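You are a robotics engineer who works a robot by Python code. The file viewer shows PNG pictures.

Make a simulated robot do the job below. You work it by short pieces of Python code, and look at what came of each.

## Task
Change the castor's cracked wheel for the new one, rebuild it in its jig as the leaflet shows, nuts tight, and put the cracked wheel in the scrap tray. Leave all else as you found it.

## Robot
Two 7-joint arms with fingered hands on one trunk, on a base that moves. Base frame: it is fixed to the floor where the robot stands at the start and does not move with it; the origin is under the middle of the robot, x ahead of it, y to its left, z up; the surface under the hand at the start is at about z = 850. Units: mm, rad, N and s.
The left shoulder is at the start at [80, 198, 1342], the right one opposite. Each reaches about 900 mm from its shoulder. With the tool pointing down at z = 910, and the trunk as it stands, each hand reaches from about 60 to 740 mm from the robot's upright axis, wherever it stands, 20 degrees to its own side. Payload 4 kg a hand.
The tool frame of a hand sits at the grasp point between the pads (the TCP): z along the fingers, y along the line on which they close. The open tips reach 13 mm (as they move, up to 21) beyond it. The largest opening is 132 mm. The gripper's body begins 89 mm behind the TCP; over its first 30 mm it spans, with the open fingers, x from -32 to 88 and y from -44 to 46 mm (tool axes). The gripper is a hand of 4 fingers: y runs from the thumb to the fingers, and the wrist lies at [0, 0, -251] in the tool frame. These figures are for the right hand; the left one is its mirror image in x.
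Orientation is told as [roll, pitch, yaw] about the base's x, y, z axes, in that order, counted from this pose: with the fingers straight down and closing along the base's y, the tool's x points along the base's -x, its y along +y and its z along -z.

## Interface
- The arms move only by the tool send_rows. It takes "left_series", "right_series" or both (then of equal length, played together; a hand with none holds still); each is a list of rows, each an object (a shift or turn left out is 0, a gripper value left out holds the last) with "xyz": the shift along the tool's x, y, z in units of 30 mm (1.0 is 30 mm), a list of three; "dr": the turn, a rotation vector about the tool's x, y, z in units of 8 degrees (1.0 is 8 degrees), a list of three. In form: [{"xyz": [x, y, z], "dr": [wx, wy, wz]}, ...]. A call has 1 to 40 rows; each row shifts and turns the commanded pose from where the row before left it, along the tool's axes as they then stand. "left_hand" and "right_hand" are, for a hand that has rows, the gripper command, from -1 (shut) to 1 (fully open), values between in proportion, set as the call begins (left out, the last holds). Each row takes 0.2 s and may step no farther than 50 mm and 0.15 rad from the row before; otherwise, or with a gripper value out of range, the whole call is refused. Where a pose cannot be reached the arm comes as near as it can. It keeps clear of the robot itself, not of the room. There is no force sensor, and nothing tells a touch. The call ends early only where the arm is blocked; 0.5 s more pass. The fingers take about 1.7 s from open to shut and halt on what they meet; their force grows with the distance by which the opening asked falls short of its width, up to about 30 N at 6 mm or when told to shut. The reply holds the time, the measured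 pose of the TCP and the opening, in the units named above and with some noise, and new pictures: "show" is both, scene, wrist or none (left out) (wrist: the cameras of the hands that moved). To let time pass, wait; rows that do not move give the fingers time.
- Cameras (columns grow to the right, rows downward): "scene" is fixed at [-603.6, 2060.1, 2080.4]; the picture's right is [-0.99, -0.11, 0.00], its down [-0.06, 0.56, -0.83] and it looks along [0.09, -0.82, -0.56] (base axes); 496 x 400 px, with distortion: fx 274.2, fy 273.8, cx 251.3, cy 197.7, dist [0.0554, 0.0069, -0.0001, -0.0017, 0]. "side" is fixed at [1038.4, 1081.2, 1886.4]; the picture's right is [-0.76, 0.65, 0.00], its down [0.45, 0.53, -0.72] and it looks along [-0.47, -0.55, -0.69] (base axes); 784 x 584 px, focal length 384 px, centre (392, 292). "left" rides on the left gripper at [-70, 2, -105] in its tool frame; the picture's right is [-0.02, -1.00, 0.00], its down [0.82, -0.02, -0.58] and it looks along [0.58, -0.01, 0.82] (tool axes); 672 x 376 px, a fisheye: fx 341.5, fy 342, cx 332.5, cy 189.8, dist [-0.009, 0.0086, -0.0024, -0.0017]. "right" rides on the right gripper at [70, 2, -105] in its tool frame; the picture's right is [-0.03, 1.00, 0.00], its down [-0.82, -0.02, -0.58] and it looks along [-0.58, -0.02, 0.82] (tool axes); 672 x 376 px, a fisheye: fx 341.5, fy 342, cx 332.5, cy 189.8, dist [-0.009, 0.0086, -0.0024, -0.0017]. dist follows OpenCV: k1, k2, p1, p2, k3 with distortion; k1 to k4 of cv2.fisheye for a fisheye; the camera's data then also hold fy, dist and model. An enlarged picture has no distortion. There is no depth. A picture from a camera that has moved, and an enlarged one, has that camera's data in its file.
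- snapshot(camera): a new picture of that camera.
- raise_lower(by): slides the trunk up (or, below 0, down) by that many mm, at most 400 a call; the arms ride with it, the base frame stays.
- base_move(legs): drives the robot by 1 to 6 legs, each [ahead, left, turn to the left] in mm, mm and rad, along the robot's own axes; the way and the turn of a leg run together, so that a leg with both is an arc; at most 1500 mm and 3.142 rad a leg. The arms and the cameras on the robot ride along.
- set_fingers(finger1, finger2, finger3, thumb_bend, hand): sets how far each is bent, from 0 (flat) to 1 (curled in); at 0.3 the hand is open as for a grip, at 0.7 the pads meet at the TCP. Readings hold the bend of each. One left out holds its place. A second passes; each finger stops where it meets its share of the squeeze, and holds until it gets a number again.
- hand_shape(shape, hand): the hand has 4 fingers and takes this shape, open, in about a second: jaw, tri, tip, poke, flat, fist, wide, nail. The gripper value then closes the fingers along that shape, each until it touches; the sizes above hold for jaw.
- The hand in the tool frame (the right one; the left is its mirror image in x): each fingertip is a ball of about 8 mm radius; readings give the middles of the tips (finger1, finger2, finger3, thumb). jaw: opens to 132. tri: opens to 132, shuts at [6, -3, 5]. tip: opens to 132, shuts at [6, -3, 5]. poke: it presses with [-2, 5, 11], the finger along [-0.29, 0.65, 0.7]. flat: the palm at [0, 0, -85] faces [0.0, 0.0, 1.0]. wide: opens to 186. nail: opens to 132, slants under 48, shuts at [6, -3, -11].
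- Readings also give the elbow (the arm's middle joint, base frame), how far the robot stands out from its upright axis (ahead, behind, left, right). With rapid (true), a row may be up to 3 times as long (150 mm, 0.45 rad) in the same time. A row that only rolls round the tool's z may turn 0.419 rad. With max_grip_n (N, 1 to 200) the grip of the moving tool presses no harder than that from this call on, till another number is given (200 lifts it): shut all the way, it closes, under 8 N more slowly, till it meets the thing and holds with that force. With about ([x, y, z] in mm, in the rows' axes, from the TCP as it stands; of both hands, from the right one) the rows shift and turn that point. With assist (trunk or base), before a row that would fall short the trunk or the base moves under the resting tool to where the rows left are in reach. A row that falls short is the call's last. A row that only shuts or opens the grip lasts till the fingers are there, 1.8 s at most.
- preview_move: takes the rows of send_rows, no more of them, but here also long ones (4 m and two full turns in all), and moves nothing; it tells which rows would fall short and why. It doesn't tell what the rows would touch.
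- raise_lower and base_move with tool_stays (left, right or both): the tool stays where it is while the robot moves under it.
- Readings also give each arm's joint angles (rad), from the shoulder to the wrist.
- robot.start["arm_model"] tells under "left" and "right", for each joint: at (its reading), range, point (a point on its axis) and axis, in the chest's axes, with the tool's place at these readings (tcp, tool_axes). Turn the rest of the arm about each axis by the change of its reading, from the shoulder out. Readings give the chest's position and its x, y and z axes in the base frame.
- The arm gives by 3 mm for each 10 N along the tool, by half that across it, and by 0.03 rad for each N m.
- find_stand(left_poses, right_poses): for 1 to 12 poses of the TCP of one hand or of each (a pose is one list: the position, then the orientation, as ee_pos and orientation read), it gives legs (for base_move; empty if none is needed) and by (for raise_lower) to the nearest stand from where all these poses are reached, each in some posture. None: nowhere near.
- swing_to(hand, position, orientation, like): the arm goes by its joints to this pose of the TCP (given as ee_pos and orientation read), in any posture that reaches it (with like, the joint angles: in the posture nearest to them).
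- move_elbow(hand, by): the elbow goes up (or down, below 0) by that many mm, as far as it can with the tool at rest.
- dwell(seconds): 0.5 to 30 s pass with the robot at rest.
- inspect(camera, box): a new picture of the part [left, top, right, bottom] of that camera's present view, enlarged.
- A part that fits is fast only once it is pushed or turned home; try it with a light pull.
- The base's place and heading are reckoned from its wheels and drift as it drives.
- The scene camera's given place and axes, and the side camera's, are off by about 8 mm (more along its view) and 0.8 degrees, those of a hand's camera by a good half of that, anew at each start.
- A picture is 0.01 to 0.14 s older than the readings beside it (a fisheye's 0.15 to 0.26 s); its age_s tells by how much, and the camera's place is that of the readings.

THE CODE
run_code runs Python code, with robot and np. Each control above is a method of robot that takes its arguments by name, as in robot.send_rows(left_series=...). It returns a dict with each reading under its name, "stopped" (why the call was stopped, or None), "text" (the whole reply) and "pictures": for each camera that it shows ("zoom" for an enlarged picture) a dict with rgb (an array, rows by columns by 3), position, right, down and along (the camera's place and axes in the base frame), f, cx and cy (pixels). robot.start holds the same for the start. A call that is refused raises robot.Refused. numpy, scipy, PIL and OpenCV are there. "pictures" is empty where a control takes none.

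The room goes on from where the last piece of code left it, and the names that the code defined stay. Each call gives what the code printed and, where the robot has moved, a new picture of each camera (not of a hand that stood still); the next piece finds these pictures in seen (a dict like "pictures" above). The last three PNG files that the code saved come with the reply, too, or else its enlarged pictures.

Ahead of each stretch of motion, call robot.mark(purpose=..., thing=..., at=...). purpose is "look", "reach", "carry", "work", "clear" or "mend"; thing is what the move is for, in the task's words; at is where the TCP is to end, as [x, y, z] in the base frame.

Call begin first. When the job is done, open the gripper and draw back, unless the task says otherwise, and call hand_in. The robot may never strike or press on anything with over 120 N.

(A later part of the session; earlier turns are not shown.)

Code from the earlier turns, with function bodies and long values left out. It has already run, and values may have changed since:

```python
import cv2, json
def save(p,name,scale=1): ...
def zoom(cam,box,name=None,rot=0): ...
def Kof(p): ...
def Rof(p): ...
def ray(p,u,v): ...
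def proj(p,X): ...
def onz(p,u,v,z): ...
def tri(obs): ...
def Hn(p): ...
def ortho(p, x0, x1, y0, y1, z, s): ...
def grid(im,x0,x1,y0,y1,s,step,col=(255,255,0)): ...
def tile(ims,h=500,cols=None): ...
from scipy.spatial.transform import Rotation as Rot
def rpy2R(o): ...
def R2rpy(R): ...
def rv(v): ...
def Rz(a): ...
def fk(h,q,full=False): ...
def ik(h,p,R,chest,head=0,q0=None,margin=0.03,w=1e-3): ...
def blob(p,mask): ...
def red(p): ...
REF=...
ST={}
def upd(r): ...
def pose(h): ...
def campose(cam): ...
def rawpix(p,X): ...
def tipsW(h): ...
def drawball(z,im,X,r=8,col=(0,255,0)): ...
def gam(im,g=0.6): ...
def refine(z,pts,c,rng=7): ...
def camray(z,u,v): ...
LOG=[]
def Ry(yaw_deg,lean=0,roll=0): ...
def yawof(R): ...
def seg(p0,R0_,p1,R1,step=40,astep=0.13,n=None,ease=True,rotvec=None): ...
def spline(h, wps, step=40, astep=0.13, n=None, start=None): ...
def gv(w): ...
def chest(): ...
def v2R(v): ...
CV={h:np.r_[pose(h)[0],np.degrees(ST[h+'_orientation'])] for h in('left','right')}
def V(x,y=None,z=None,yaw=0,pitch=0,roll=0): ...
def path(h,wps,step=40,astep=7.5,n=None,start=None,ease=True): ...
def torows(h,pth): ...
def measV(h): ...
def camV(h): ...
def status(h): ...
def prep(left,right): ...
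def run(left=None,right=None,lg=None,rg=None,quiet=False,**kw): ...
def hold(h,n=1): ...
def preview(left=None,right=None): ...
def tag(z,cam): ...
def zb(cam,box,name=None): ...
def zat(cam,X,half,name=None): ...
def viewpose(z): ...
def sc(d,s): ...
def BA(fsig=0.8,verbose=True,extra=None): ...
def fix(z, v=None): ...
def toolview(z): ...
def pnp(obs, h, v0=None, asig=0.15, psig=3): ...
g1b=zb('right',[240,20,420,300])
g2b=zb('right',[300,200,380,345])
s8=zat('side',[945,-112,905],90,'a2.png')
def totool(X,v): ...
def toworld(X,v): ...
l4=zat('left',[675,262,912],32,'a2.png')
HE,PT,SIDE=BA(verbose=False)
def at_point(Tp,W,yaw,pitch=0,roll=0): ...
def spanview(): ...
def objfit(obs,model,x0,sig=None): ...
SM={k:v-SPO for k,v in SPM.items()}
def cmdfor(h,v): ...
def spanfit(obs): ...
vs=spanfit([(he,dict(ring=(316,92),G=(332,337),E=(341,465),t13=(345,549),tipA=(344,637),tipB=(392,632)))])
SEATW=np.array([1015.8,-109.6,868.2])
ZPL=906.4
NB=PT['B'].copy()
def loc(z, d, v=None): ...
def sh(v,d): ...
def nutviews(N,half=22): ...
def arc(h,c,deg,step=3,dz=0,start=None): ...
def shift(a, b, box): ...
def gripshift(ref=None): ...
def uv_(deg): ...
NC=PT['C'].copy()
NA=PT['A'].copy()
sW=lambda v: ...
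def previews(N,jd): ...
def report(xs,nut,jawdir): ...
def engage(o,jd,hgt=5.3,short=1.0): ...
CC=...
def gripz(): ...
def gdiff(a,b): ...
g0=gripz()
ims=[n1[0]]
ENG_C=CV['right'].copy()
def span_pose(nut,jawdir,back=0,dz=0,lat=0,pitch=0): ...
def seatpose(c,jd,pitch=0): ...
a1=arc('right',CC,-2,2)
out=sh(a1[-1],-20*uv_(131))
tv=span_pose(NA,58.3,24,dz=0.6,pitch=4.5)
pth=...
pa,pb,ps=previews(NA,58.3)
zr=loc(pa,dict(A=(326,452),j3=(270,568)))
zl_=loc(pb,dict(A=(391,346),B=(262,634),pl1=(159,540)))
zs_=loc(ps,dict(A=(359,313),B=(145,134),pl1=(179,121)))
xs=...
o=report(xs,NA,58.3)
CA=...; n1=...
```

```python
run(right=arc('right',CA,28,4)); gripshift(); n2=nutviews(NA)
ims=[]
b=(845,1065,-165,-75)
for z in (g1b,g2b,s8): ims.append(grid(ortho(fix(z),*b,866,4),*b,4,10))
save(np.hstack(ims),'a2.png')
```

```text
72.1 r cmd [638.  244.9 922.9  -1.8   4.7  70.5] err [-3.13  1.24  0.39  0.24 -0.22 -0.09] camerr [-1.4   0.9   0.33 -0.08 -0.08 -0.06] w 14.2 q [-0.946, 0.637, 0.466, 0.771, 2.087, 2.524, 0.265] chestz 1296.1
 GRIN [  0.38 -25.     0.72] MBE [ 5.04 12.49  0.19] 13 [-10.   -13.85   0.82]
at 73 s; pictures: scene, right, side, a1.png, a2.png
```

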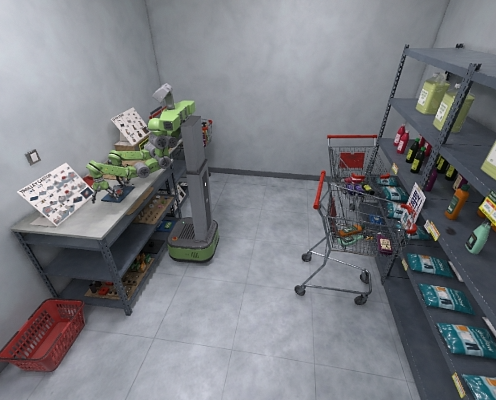

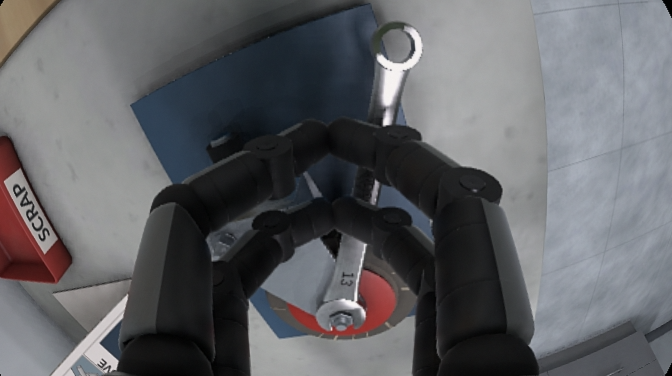

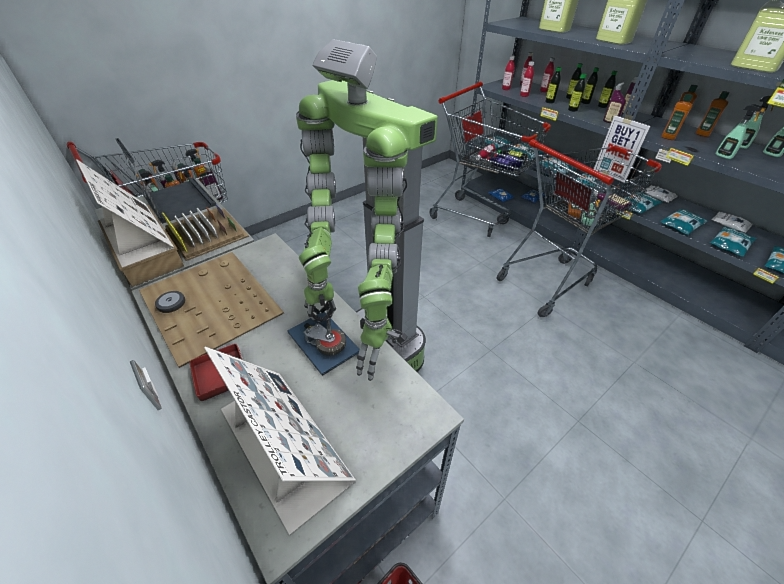

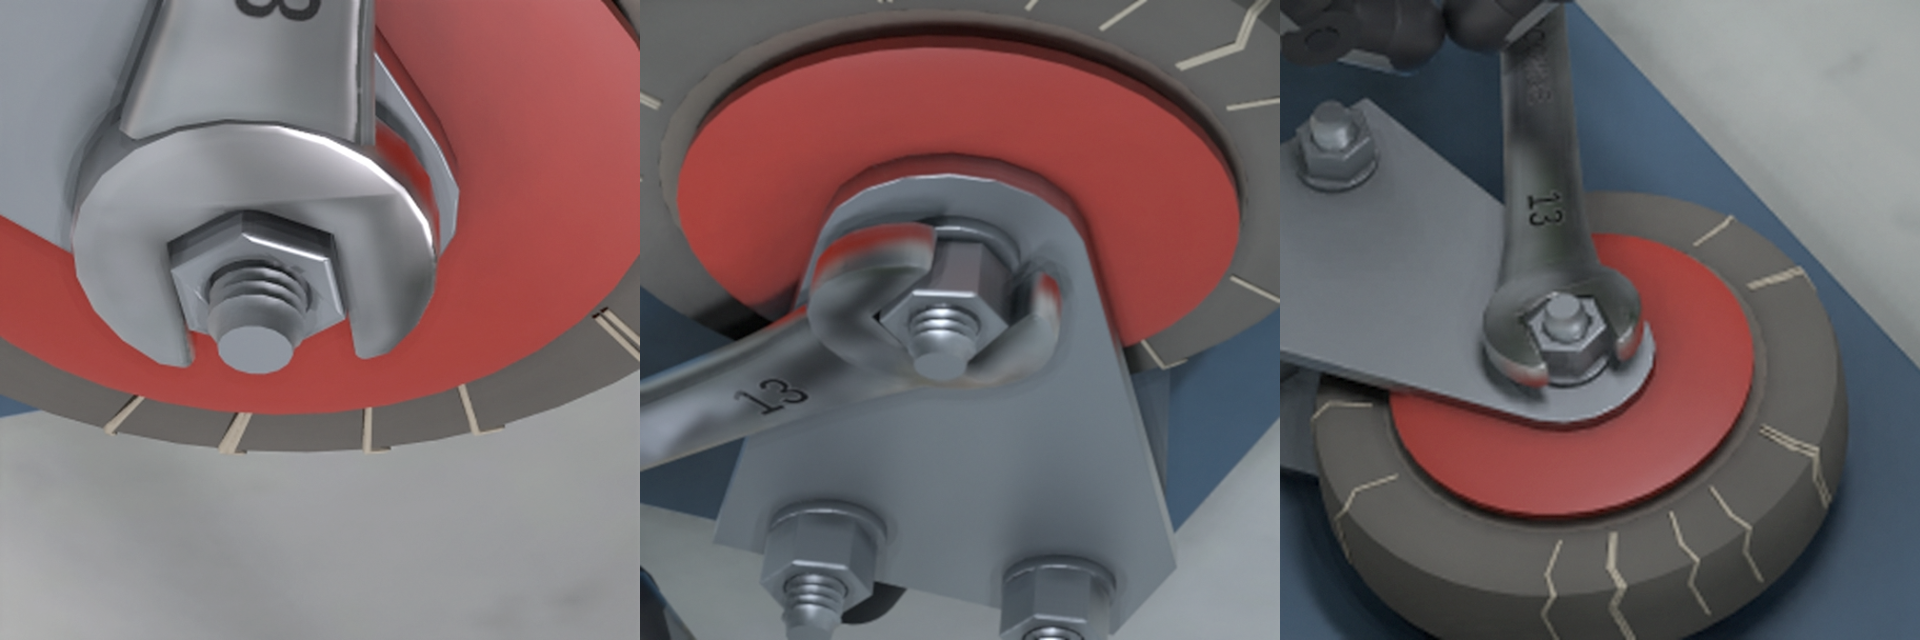

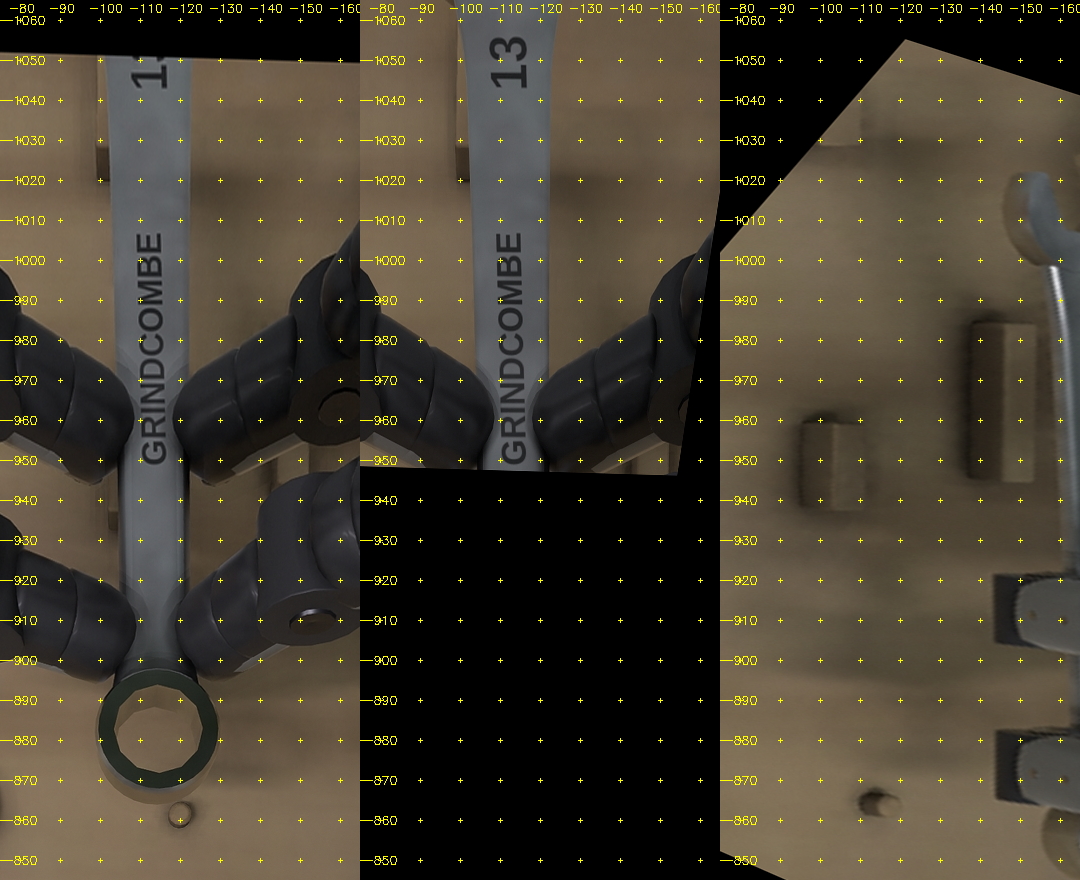

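```python
print(LOG[-1][-400:]); print(ST['right_fingertips'],ST['right_bend'])
h1=zb('right',[280,10,440,345],'a1.png'); h2=zat('side',[635,270,910],90,'a2.png'); h3=zat('left',[635,280,910],65,'a3.png')
```

```text
0.946, 0.637, 0.466, 0.771, 2.087, 2.524, 0.265]
right_elbow: [457.1, 17.9, 1117.4]
right joints allow a turn about the tool's z of: [2.793, -3.491]
trunk travel left (down, up): [-703.0, 137.0]
robot x, y, heading: [216.1, -0.4, -0.001]
stands out: [485.0, 275.0, 620.0, 290.0]
chest position: [222.4, 4.1, 1296.1]
chest axes: [[1.0, -0.0022, -0.0011], [0.0022, 1.0, -0.0024], [0.0012, 0.0024, 1.0]]
[[17.8, 8.0, 2.8], [-18.2, 5.3, 0.7], [-18.0, -4.2, -1.4], [19.4, -3.3, -0.4]] [0.71, 0.72, 0.73, 0.68]
at 73 s; pictures: a1.png, a2.png, a3.png
```

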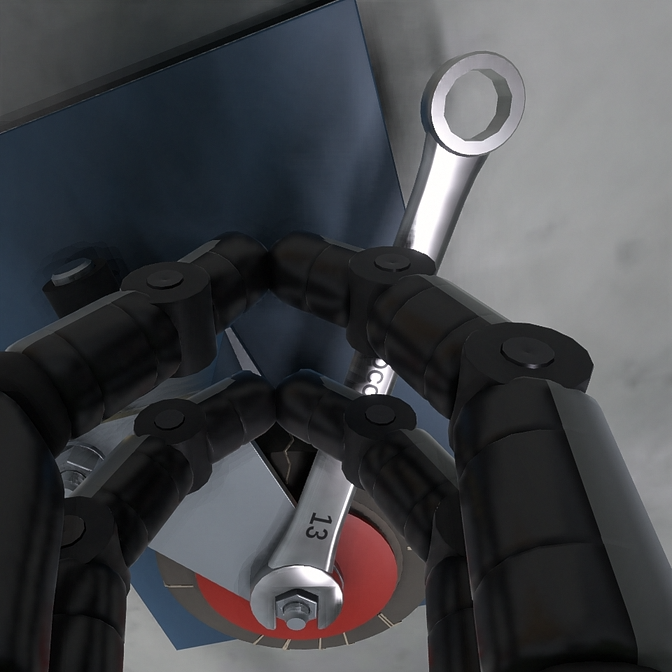

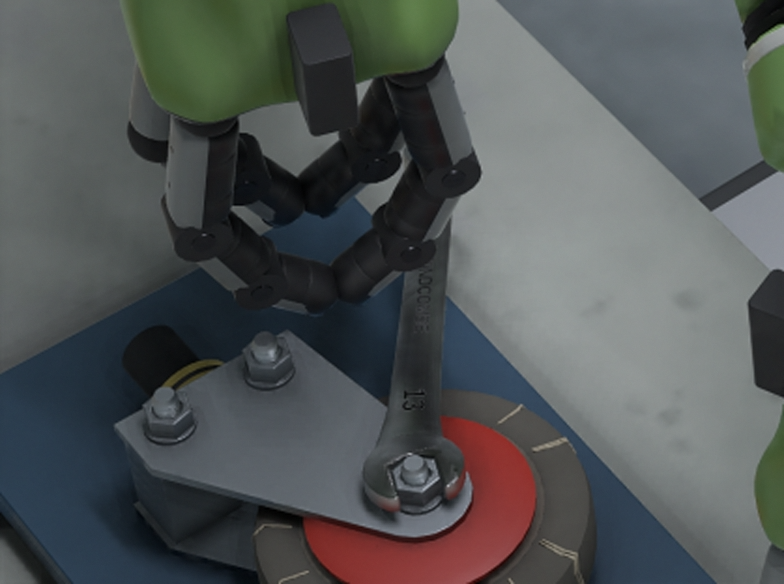

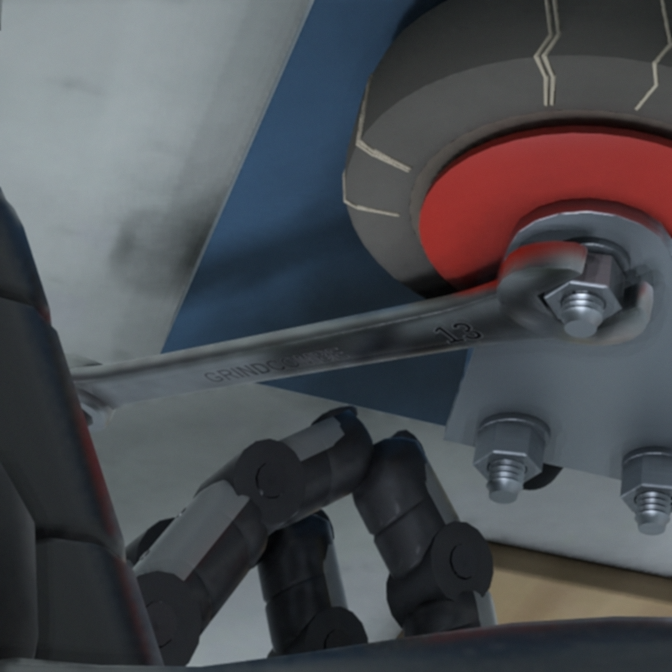

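```python
zr=loc(h1,dict(A=(296,624),j1=(356,-2),j3=(176,650)));zl_=loc(h3,dict(A=(579,329),B=(502,496),pl1=(444,438)));zs_=loc(h2,dict(A=(414,463),B=(264,341),C=(165,397),pl1=(288,331)))
xs=objfit([(zr,dict(ring=(478,106),t13=(318,527),tipA=(272,629),tipB=(320,629))),(zl_,dict(t13=(457,333),G=(212,376),E=(338,355))),(zs_,dict(t13=(413,400),E=(421,331)))],SM,[590,215,912,0,0,56])
o=report(xs,NA,xs[5]+14.6)
Rs=Rot.from_euler('xyz',xs[3:],degrees=True).as_matrix()
for s in (0,32,68,150): print(s,(xs[:3]+Rs@[s,0,0]).round(1))
```

```text
loc right [ 0.8 -2.1 -0.5] [-0.32 -0.09 -0.47] res 0.63
 loc left [-0.3  2.2  0.5] [ 0.12 -0.06  0.03] res 0.34
 loc side [ 1.2  0.8 -0.1] [0.14 0.18 0.3 ] res 0.49
obj [579.66 215.33 892.04  -2.57  -8.02  54.34] res 1.3
seat: along -1.54 lat 0.54 height 5.86 jawdir 68.94
0 [579.7 215.3 892. ]
32 [598.1 241.1 896.5]
68 [618.9 270.  901.5]
150 [666.2 336.  913. ]
at 73 s; pictures: none, as the robot has not moved
```

```python
jn=zoom('side',[282,303,366,380])
for nm,bx in (('j2',(630,325,700,395)),('j3',(345,505,415,570)),('j4',(95,185,150,250)),('C',(250,185,295,230)),('A',(425,232,455,256)),('crack',(415,335,530,400)),('board',(40,40,110,110)),('bench',(620,100,680,190))):
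    print(nm,shift(REF['jig'],jn,bx))
save(tile([REF['jig'],jn],584),'a1.png')
```

```text
j2 [-13.13   8.     0.44]
j3 [-0.01 -0.06  0.96]
j4 [0.13 0.02 0.95]
C [-0.59  0.1   0.75]
A [-0.01 -1.12  0.56]
crack [ 0.63 -1.02  0.89]
board [-0.22 -0.21  0.97]
bench [-25.   -19.28   0.15]
at 73 s; pictures: a1.png
```

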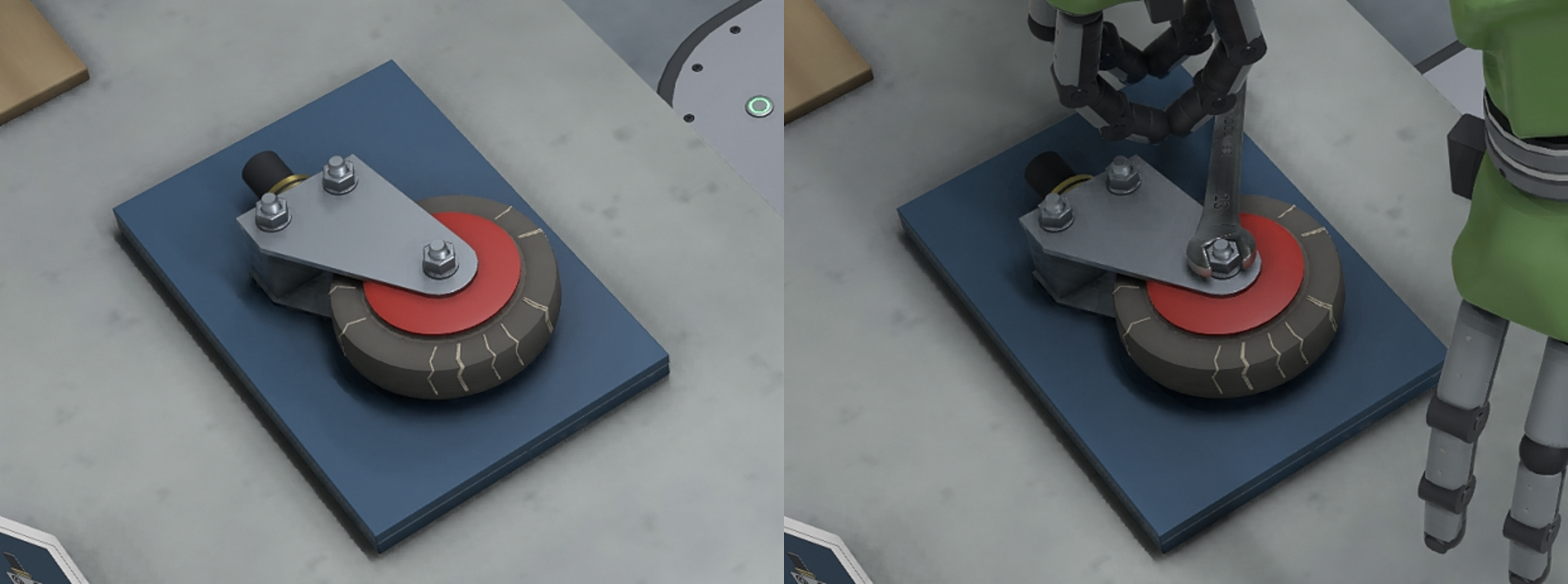

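```python
for t in LOG[-3:]: print([l for l in t.split('\n') if l.startswith('time') or 'allow' in l or ':' not in l])
a=zoom('left',[625,70,672,140]); b_=zoom('side',[318,455,350,484]); c=zoom('side',[268,420,330,484])
save(tile([np.rot90(a['rgb'],1),np.rot90(b_['rgb'],-1),np.rot90(c['rgb'],-1)],672),'a1.png')
save(tile([gam(zat('left',PT[k]-[0,0,7],12)['rgb']) for k in 'ABC'],600),'a2.png')
```

```text
['time_s: 64.0', "right joints allow a turn about the tool's z of: [2.443, -4.014]"]
['time_s: 65.8', "right joints allow a turn about the tool's z of: [2.269, -4.014]"]
['time_s: 72.1', "right joints allow a turn about the tool's z of: [2.793, -3.491]"]
at 73 s; pictures: a1.png, a2.png
```

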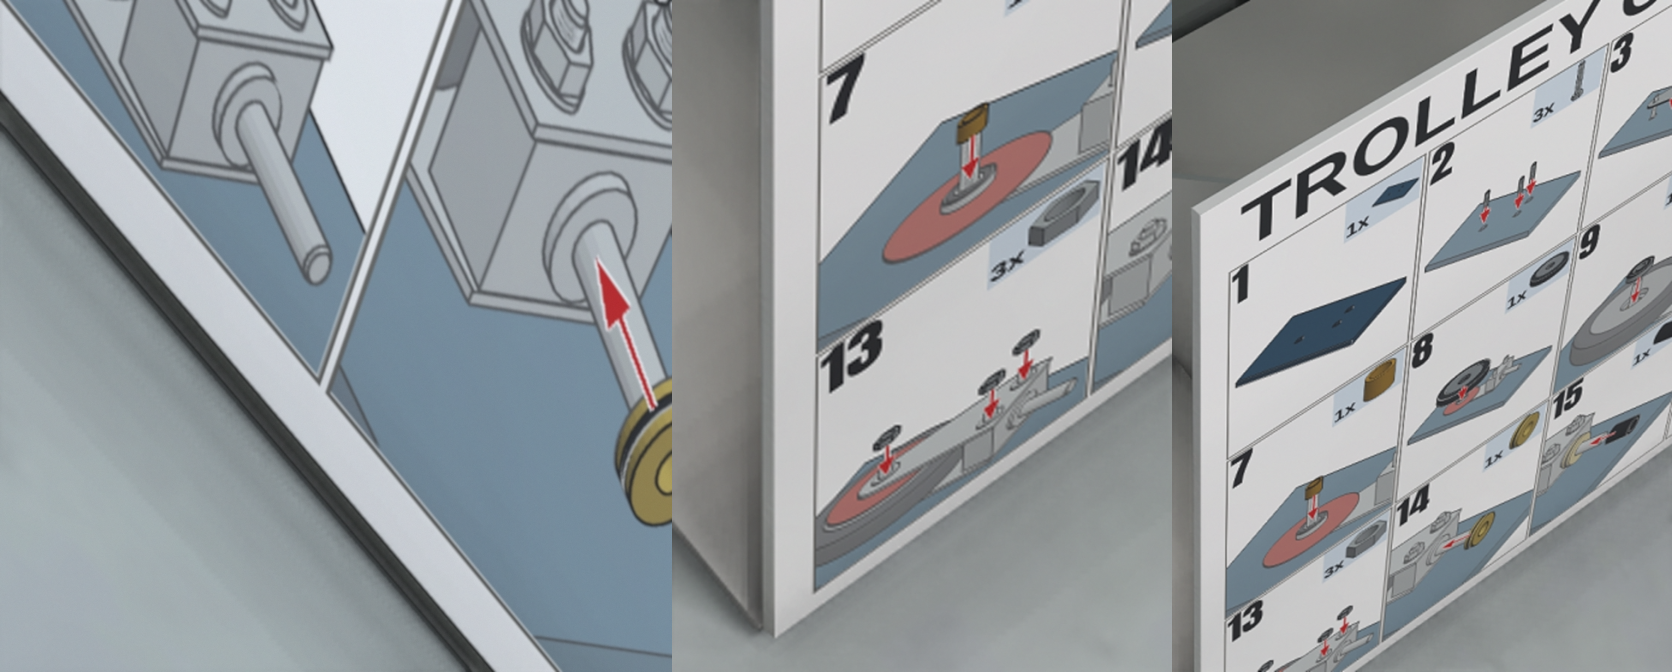

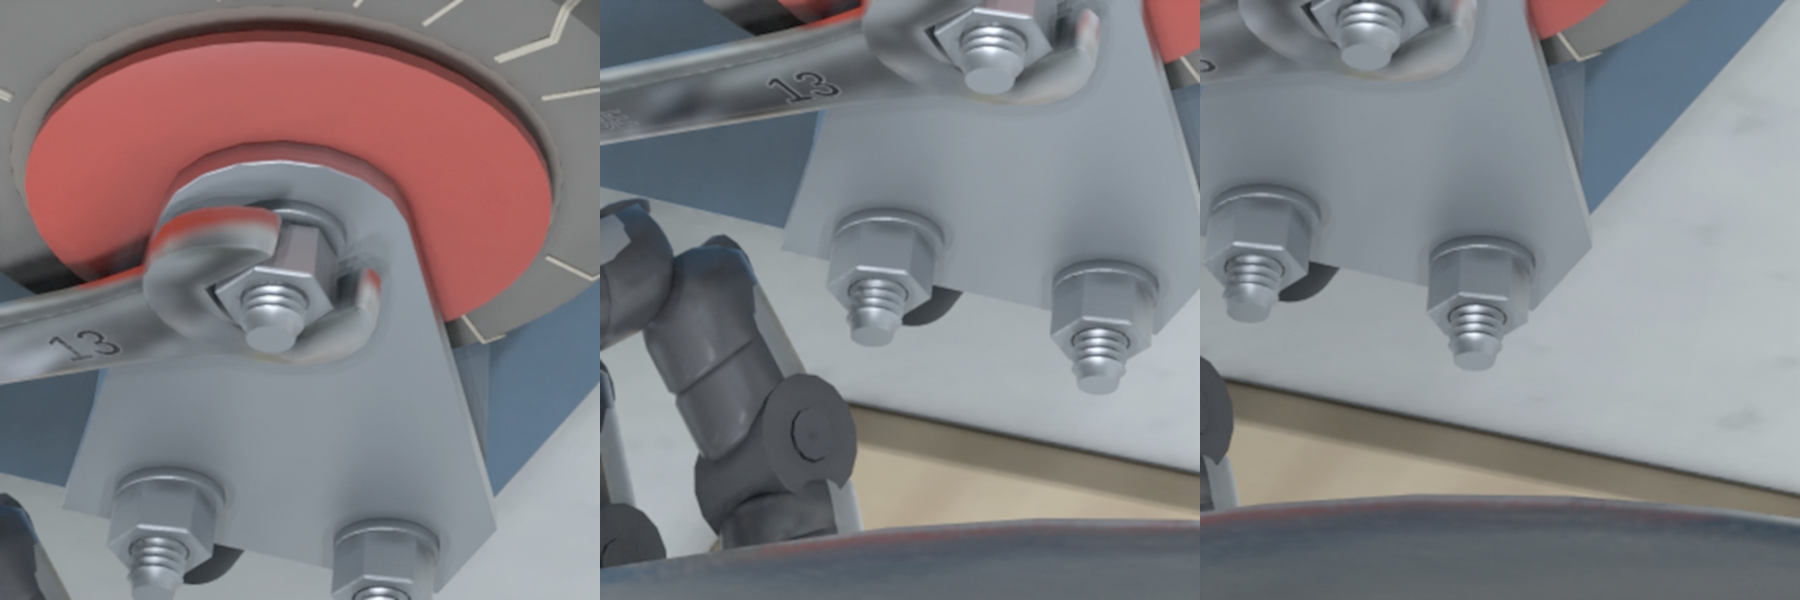

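```python
def hgt(z,uv,xy):
    d=ray(z,*uv);t=((np.array(xy)-z['position'][:2])@d[:2])/(d[:2]@d[:2]);X=z['position']+t*d;return X[2].round(2),np.linalg.norm(X[:2]-xy).round(2)
zA=loc(l4,dict(A=(443,151),B=(314,439),C=(565,494),pl1=(209,342)))
def wire(z,im,N,ang,z0,z1,col=(255,255,0),r=7.5):
    for zz in (z0,z1):
        P=np.array([proj(z,[N[0]+r*np.cos(a),N[1]+r*np.sin(a),zz]) for a in np.radians(ang+60*np.arange(6))])
        for p in P: cv2.circle(im,tuple(np.int32(p*16)),24,col,-1,cv2.LINE_AA,4)
for k,(bot,top) in {'A':((446,17),(445,84)),'B':((319,306),(316,362)),'C':((558,365),(556,418))}.items():
    xy=(PT[k]+7.5*uv_(118.3))[:2];print(k,hgt(zA,bot,xy),hgt(zA,top,xy))
im=l4['rgb'].copy()
for k in 'ABC': wire(zA,im,PT[k],58.3,908,914.5)
save(im,'a1.png',1.6)
```

```text
loc left [-0.  -0.1 -0.1] [0.03 0.02 0.13] res 0.16
A (np.float64(908.75), np.float64(0.12)) (np.float64(916.66), np.float64(0.9))
B (np.float64(907.73), np.float64(0.16)) (np.float64(914.6), np.float64(0.83))
C (np.float64(907.88), np.float64(0.67)) (np.float64(914.48), np.float64(0.43))
at 73 s; pictures: a1.png
```

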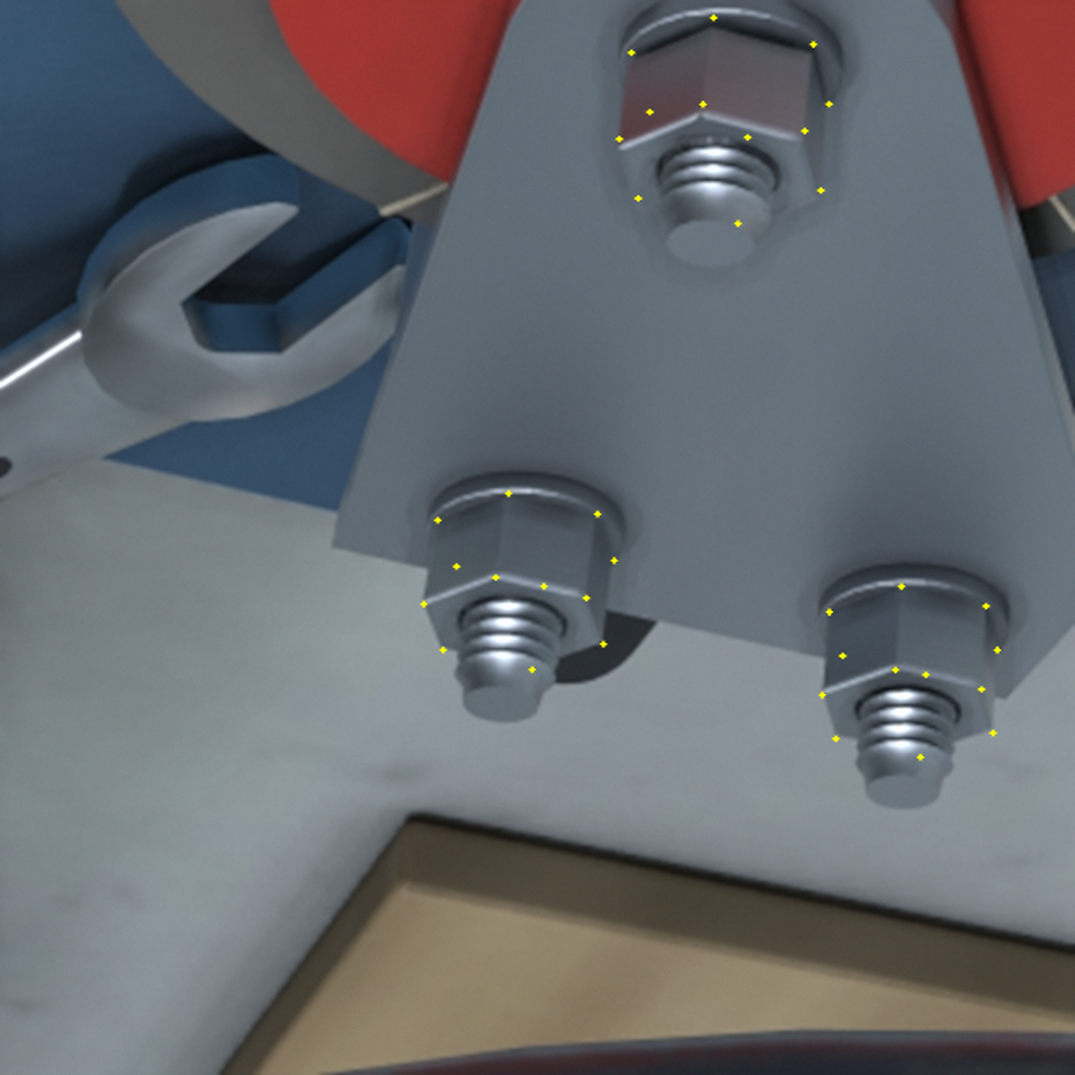

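```python
G0=xs[:3]+Rs@[44,0,0]
tv=cmdfor('right',at_point([0,0,2.8],G0,xs[5],xs[4],-1.5)); up=tv.copy(); up[:3]+=Rs@[0,0,20]
robot.mark(purpose='mend',thing='the spanner, gripped anew on the axle nut',at=tv[:3].round().tolist())
m=CV['right'].copy(); m[2]+=4
run(right=path('right',[m,up],step=7,astep=3)+path('right',[tv],step=6,start=up),rg=gv(27),max_grip_n=18)
h1=zb('right',[260,20,400,345],'a1.png'); h2=zat('side',[625,275,905],70,'a2.png'); h3=zat('left',[625,275,905],60,'a3.png'); print(ST['right_fingertips'])
```

```text
76.4 r cmd [605.6 250.8 899.7  -1.5  -8.   54.3] err [-3.27 -0.86  0.35  0.12  0.11  0.32] camerr [-2.05 -0.24 -1.    0.05  0.22  0.34] w 26.0 q [-0.993, 0.38, 0.445, 1.18, 2.217, 2.375, 0.705] chestz 1296.9
[[17.8, 21.7, 4.9], [-17.7, 20.8, 5.0], [-19.2, -20.8, 4.4], [19.4, -20.9, 5.2]]
at 76 s; pictures: scene, right, side, a1.png, a2.png, a3.png
```

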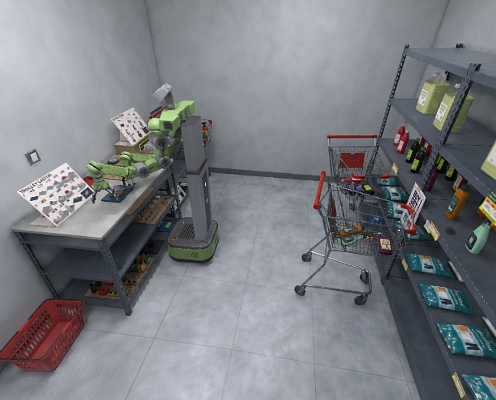

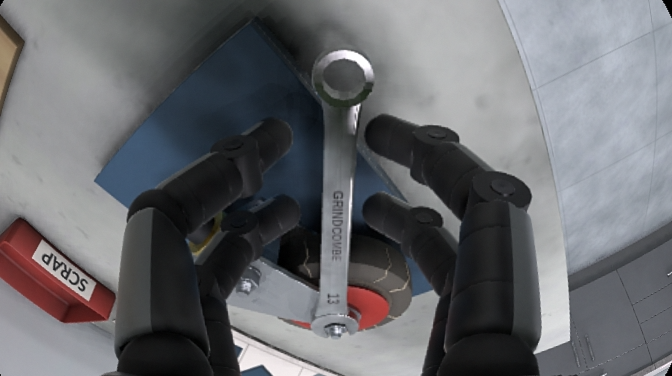

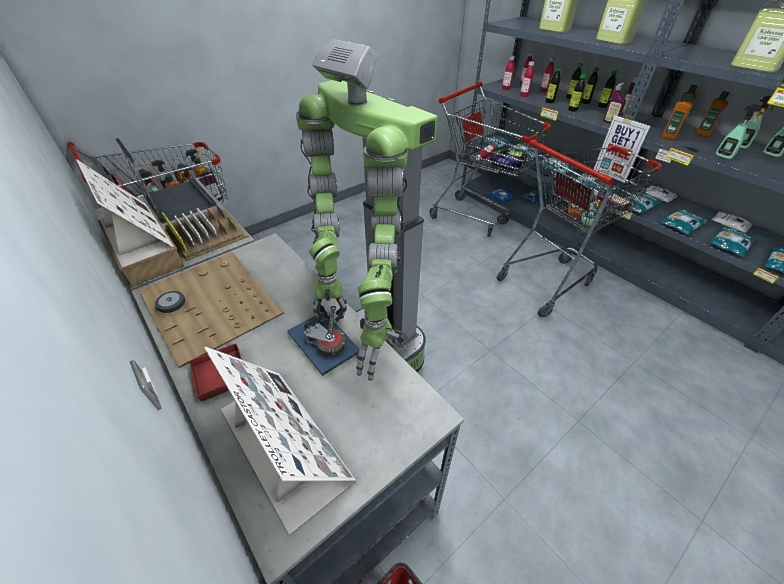

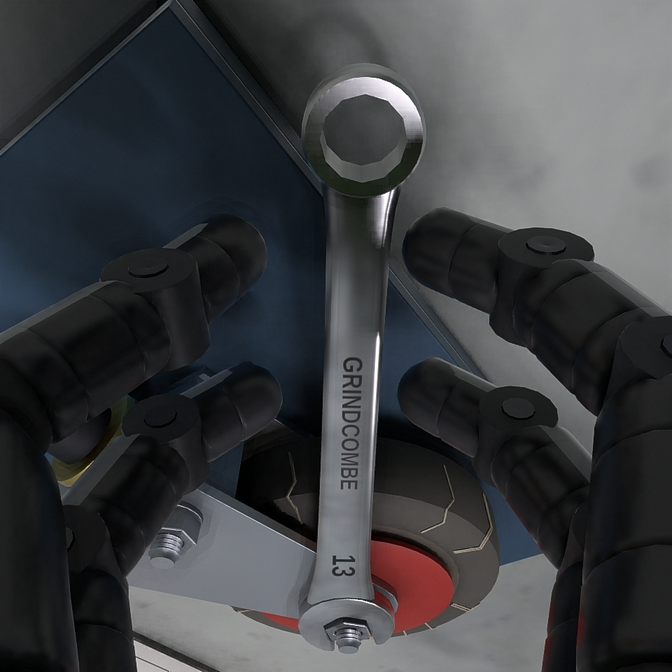

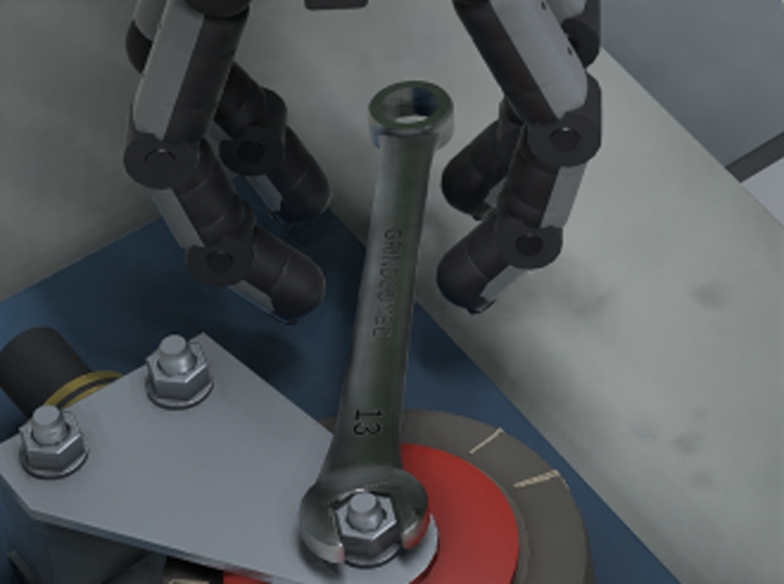

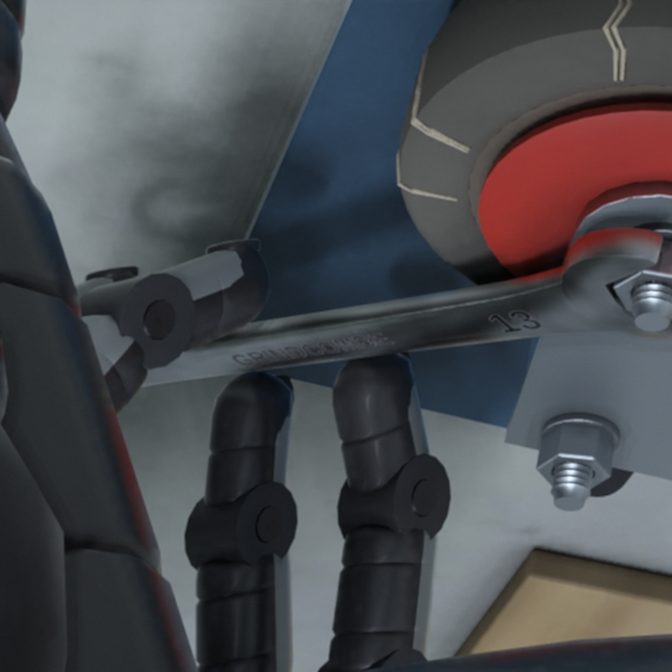

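```python
vs_=spanfit([(h1,dict(ring=(363,138),G=(352,364),E=(349,486),t13=(343,566),tipA=(330,651),tipB=(376,646)))])
zr=loc(h1,dict(A=(349,646),B=(165,556),j1=(171,9)));zl_=loc(h3,dict(A=(650,322),B=(568,500),pl1=(505,442)));zs_=loc(h2,dict(A=(362,503),B=(173,345),C=(47,416),pl1=(203,333)))
xs=objfit([(zr,dict(ring=(363,138),G=(352,364),E=(349,486),t13=(343,566))),(zl_,dict(t13=(514,322),G=(240,360),E=(384,340))),(zs_,dict(ring=(410,104),G=(393,233),t13=(367,423),E=(381,334)))],SM,[590,215,892,0,-8,54])
vr=np.r_[zr['position']-v2R(measV('right'))@HE['right'][0],measV('right')[3:]]
Rs=Rot.from_euler('xyz',xs[3:],degrees=True).as_matrix()
for s in (26,62): print(s,totool(xs[:3]+Rs@[s,0,0],vr).round(2))
```

```text
pnp [ 907.13 -115.41  872.74    0.58    0.71    3.22] d [ 301.56 -366.17  -26.91    2.08    8.73  -51.12] res 0.585
rear handle top in tool [17.74  4.7   1.91]
front handle top in tool [-18.2    2.68   1.44]
 loc right [-1.2 -0.1  3.3] [0.2  0.01 0.19] res 0.57
 loc left [-0.5  2.6  1.2] [ 0.05 -0.02  0.09] res 0.33
 loc side [ 0.5  0.1 -0. ] [0.05 0.08 0.14] res 0.25
obj [574.32 220.37 891.45   2.93  -8.51  51.68] res 3.0
26 [16.19  4.41  5.36]
62 [-19.76   2.56   5.02]
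at 76 s; pictures: none, as the robot has not moved
```

```python
tv=CV['right'].copy(); tv[:3]+=v2R(tv)@[0,3.6,1.0]; tv[5]-=3.0; tv[3]+=0.5
run(right=path('right',[tv],step=2.5))
run(right=hold('right'),rg=-1,max_grip_n=18); print(ST['right_fingertips'],ST['right_bend'])
h1=zb('right',[260,20,400,345],'a1.png'); h3=zat('left',[625,275,905],60,'a3.png'); h2=zat('side',[625,275,905],70,'a2.png')
```

```text
77.2 r cmd [602.8 253.  898.6  -1.   -8.   51.3] err [-2.55 -0.76  0.13 -0.09 -0.    0.05] camerr [-1.78 -0.95 -0.52 -0.08 -0.07 -0.05] w 26.0 q [-1.0, 0.382, 0.436, 1.189, 2.215, 2.374, 0.77] chestz 1296.9
78.5 r cmd [602.8 253.  898.6  -1.   -8.   51.3] err [-2.35 -0.66  0.53 -0.09 -0.    0.05] camerr [-1.86 -0.9  -0.33 -0.02 -0.06 -0.06] w 1.5 q [-1.0, 0.382, 0.436, 1.189, 2.215, 2.374, 0.77] chestz 1296.9
[[18.0, 8.8, 4.8], [-18.4, 12.2, 5.4], [-17.5, -8.9, 5.8], [19.2, -7.0, 4.9]] [0.7, 0.68, 0.69, 0.7]
at 79 s; pictures: scene, right, side, a1.png, a3.png, a2.png
```

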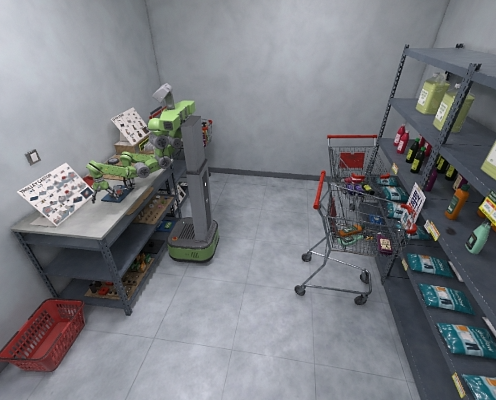

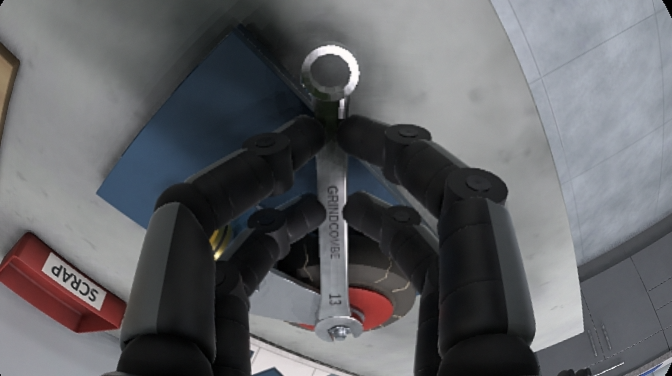

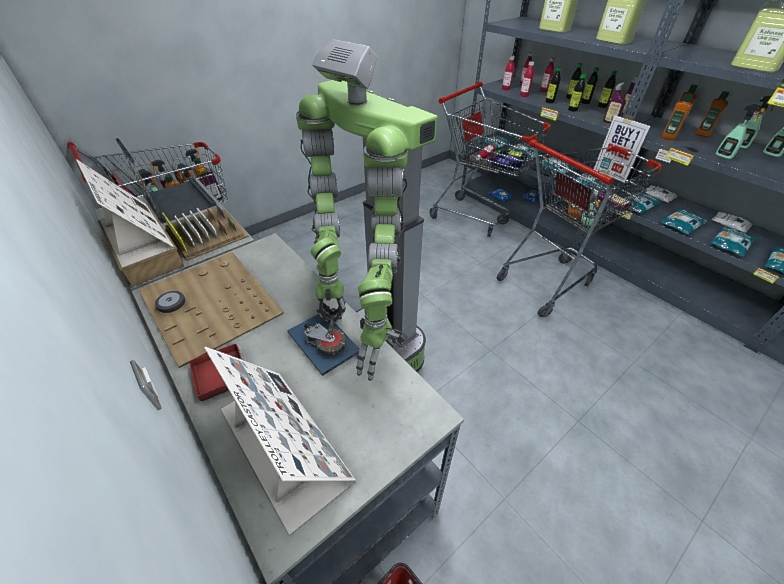

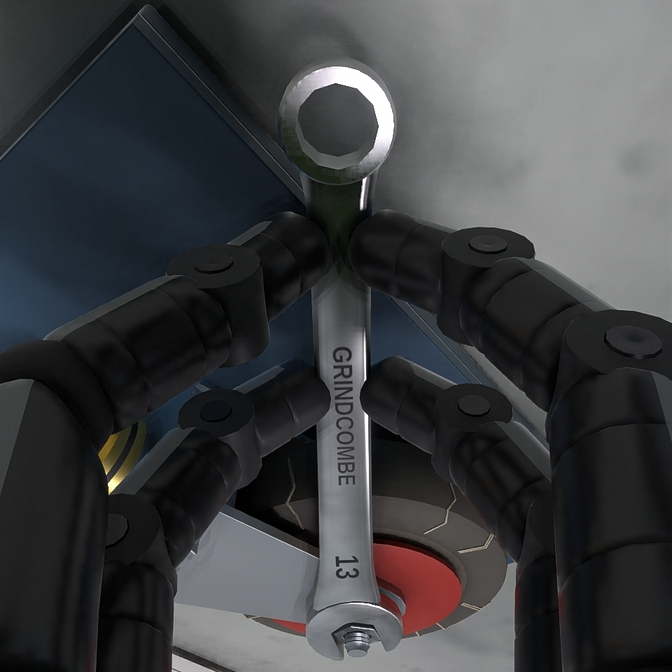

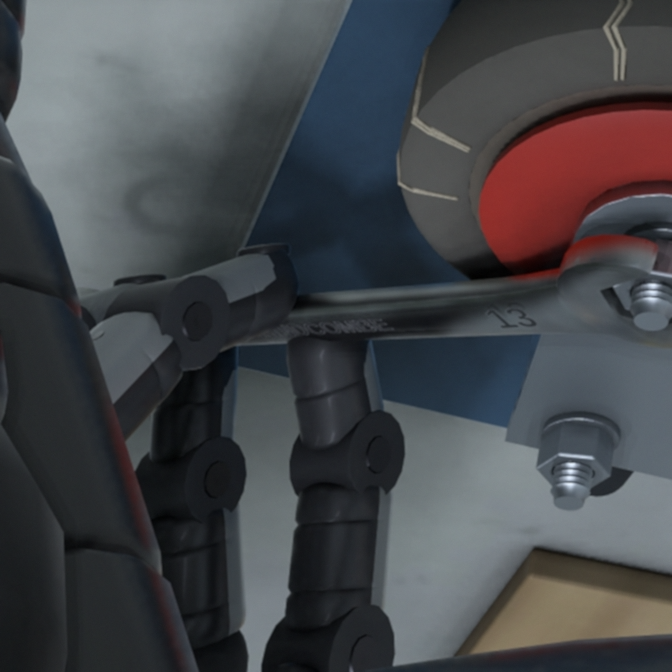

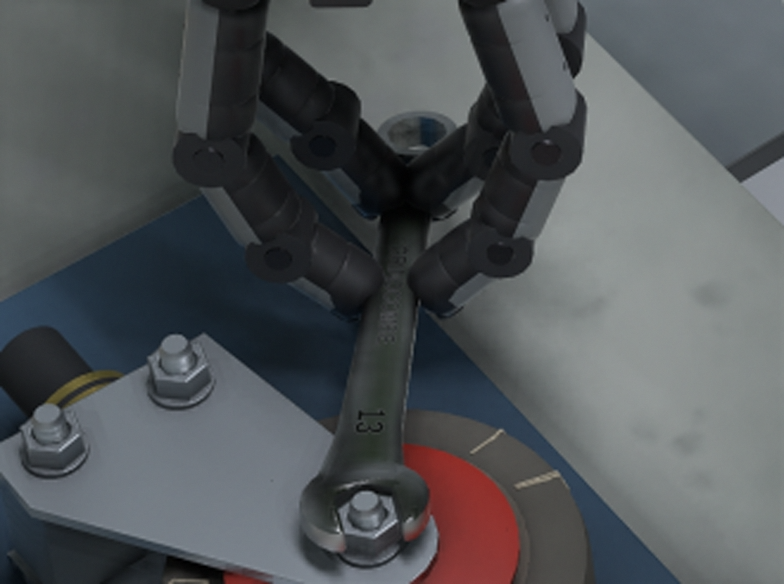

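```python
vs_=spanfit([(h1,dict(ring=(338,126),G=(342,354),E=(346,481),t13=(347,567),tipA=(340,659),tipB=(388,653)))])
zf1=zb('right',[295,100,370,240]); zf2=zat('side',[612,265,895],28); zf3=zat('left',[615,270,898],20)
im=gam(zf1['rgb']); z=toolview(zf1)
for T in ST['right_fingertips']: drawball(z,im,np.array(T))
save(tile([im,gam(zf2['rgb'][:,100:684]),gam(zf3['rgb'])],640),'a1.png')
```

```text
pnp [ 907.8  -112.88  876.12   -0.28    3.79    0.44] d [ 305.05 -365.84  -22.45    0.72   11.81  -50.91] res 0.39
rear handle top in tool [17.62  1.35  6.19]
front handle top in tool [-18.3    1.06   3.81]
at 79 s; pictures: a1.png
```

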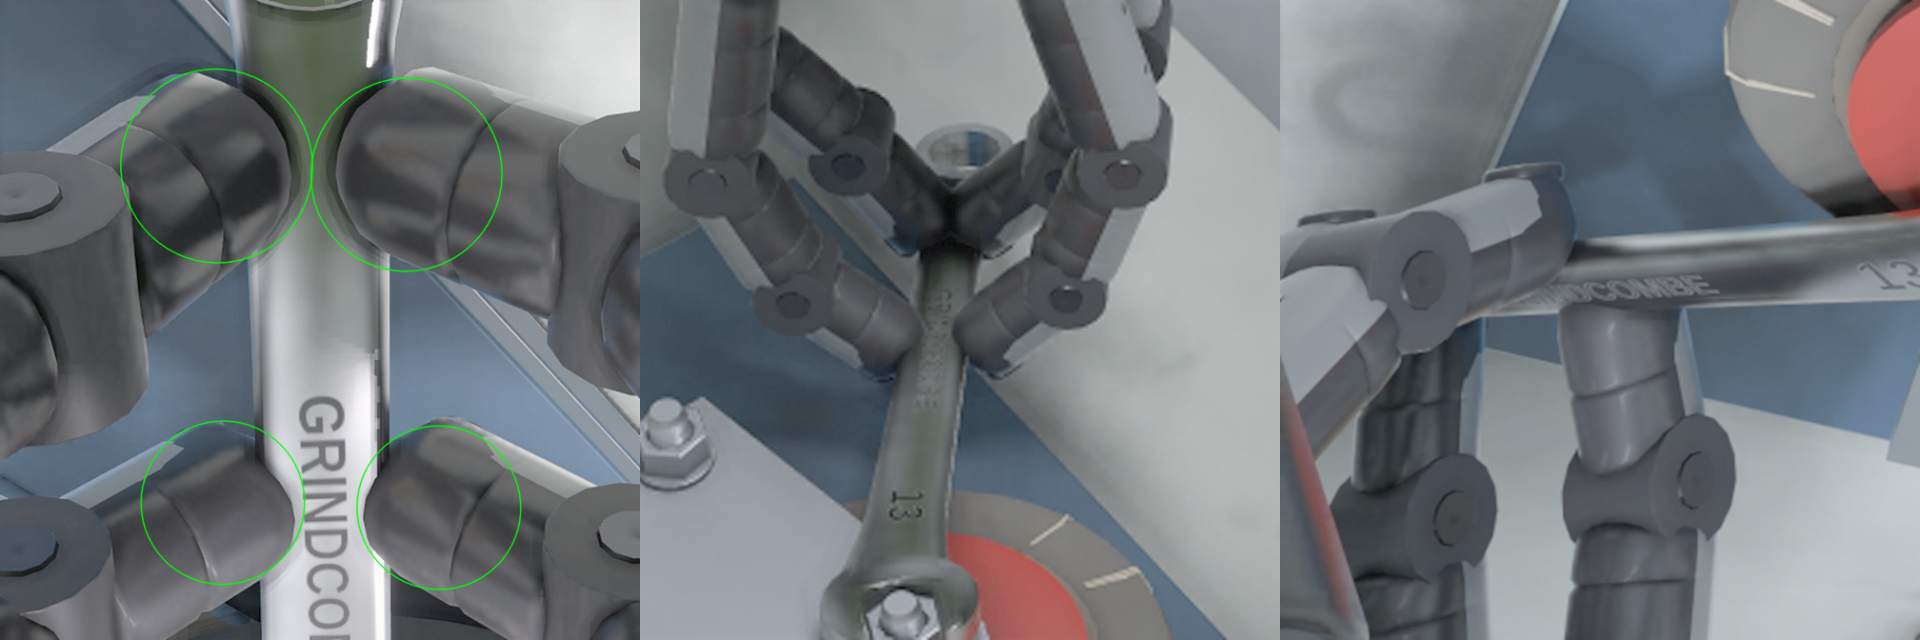

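```python
r=upd(robot.set_fingers(finger1=0.61,thumb_bend=0.61,finger2=0.8,finger3=0.8,hand='right')); print(ST['time_s'],ST['right_fingertips'],ST['right_bend'],ST['right_grip_width'])
h1=zb('right',[260,20,400,345],'a1.png'); h3=zat('left',[625,275,900],60,'a3.png'); h2=zat('side',[625,275,900],70,'a2.png')
```

```text
79.6 [[17.8, 20.2, 5.2], [-18.2, 8.9, 4.6], [-18.0, -5.0, 4.3], [18.8, -22.7, 5.7]] [0.63, 0.7, 0.72, 0.62] 28.0
at 80 s; pictures: scene, right, side, a1.png, a3.png, a2.png
```

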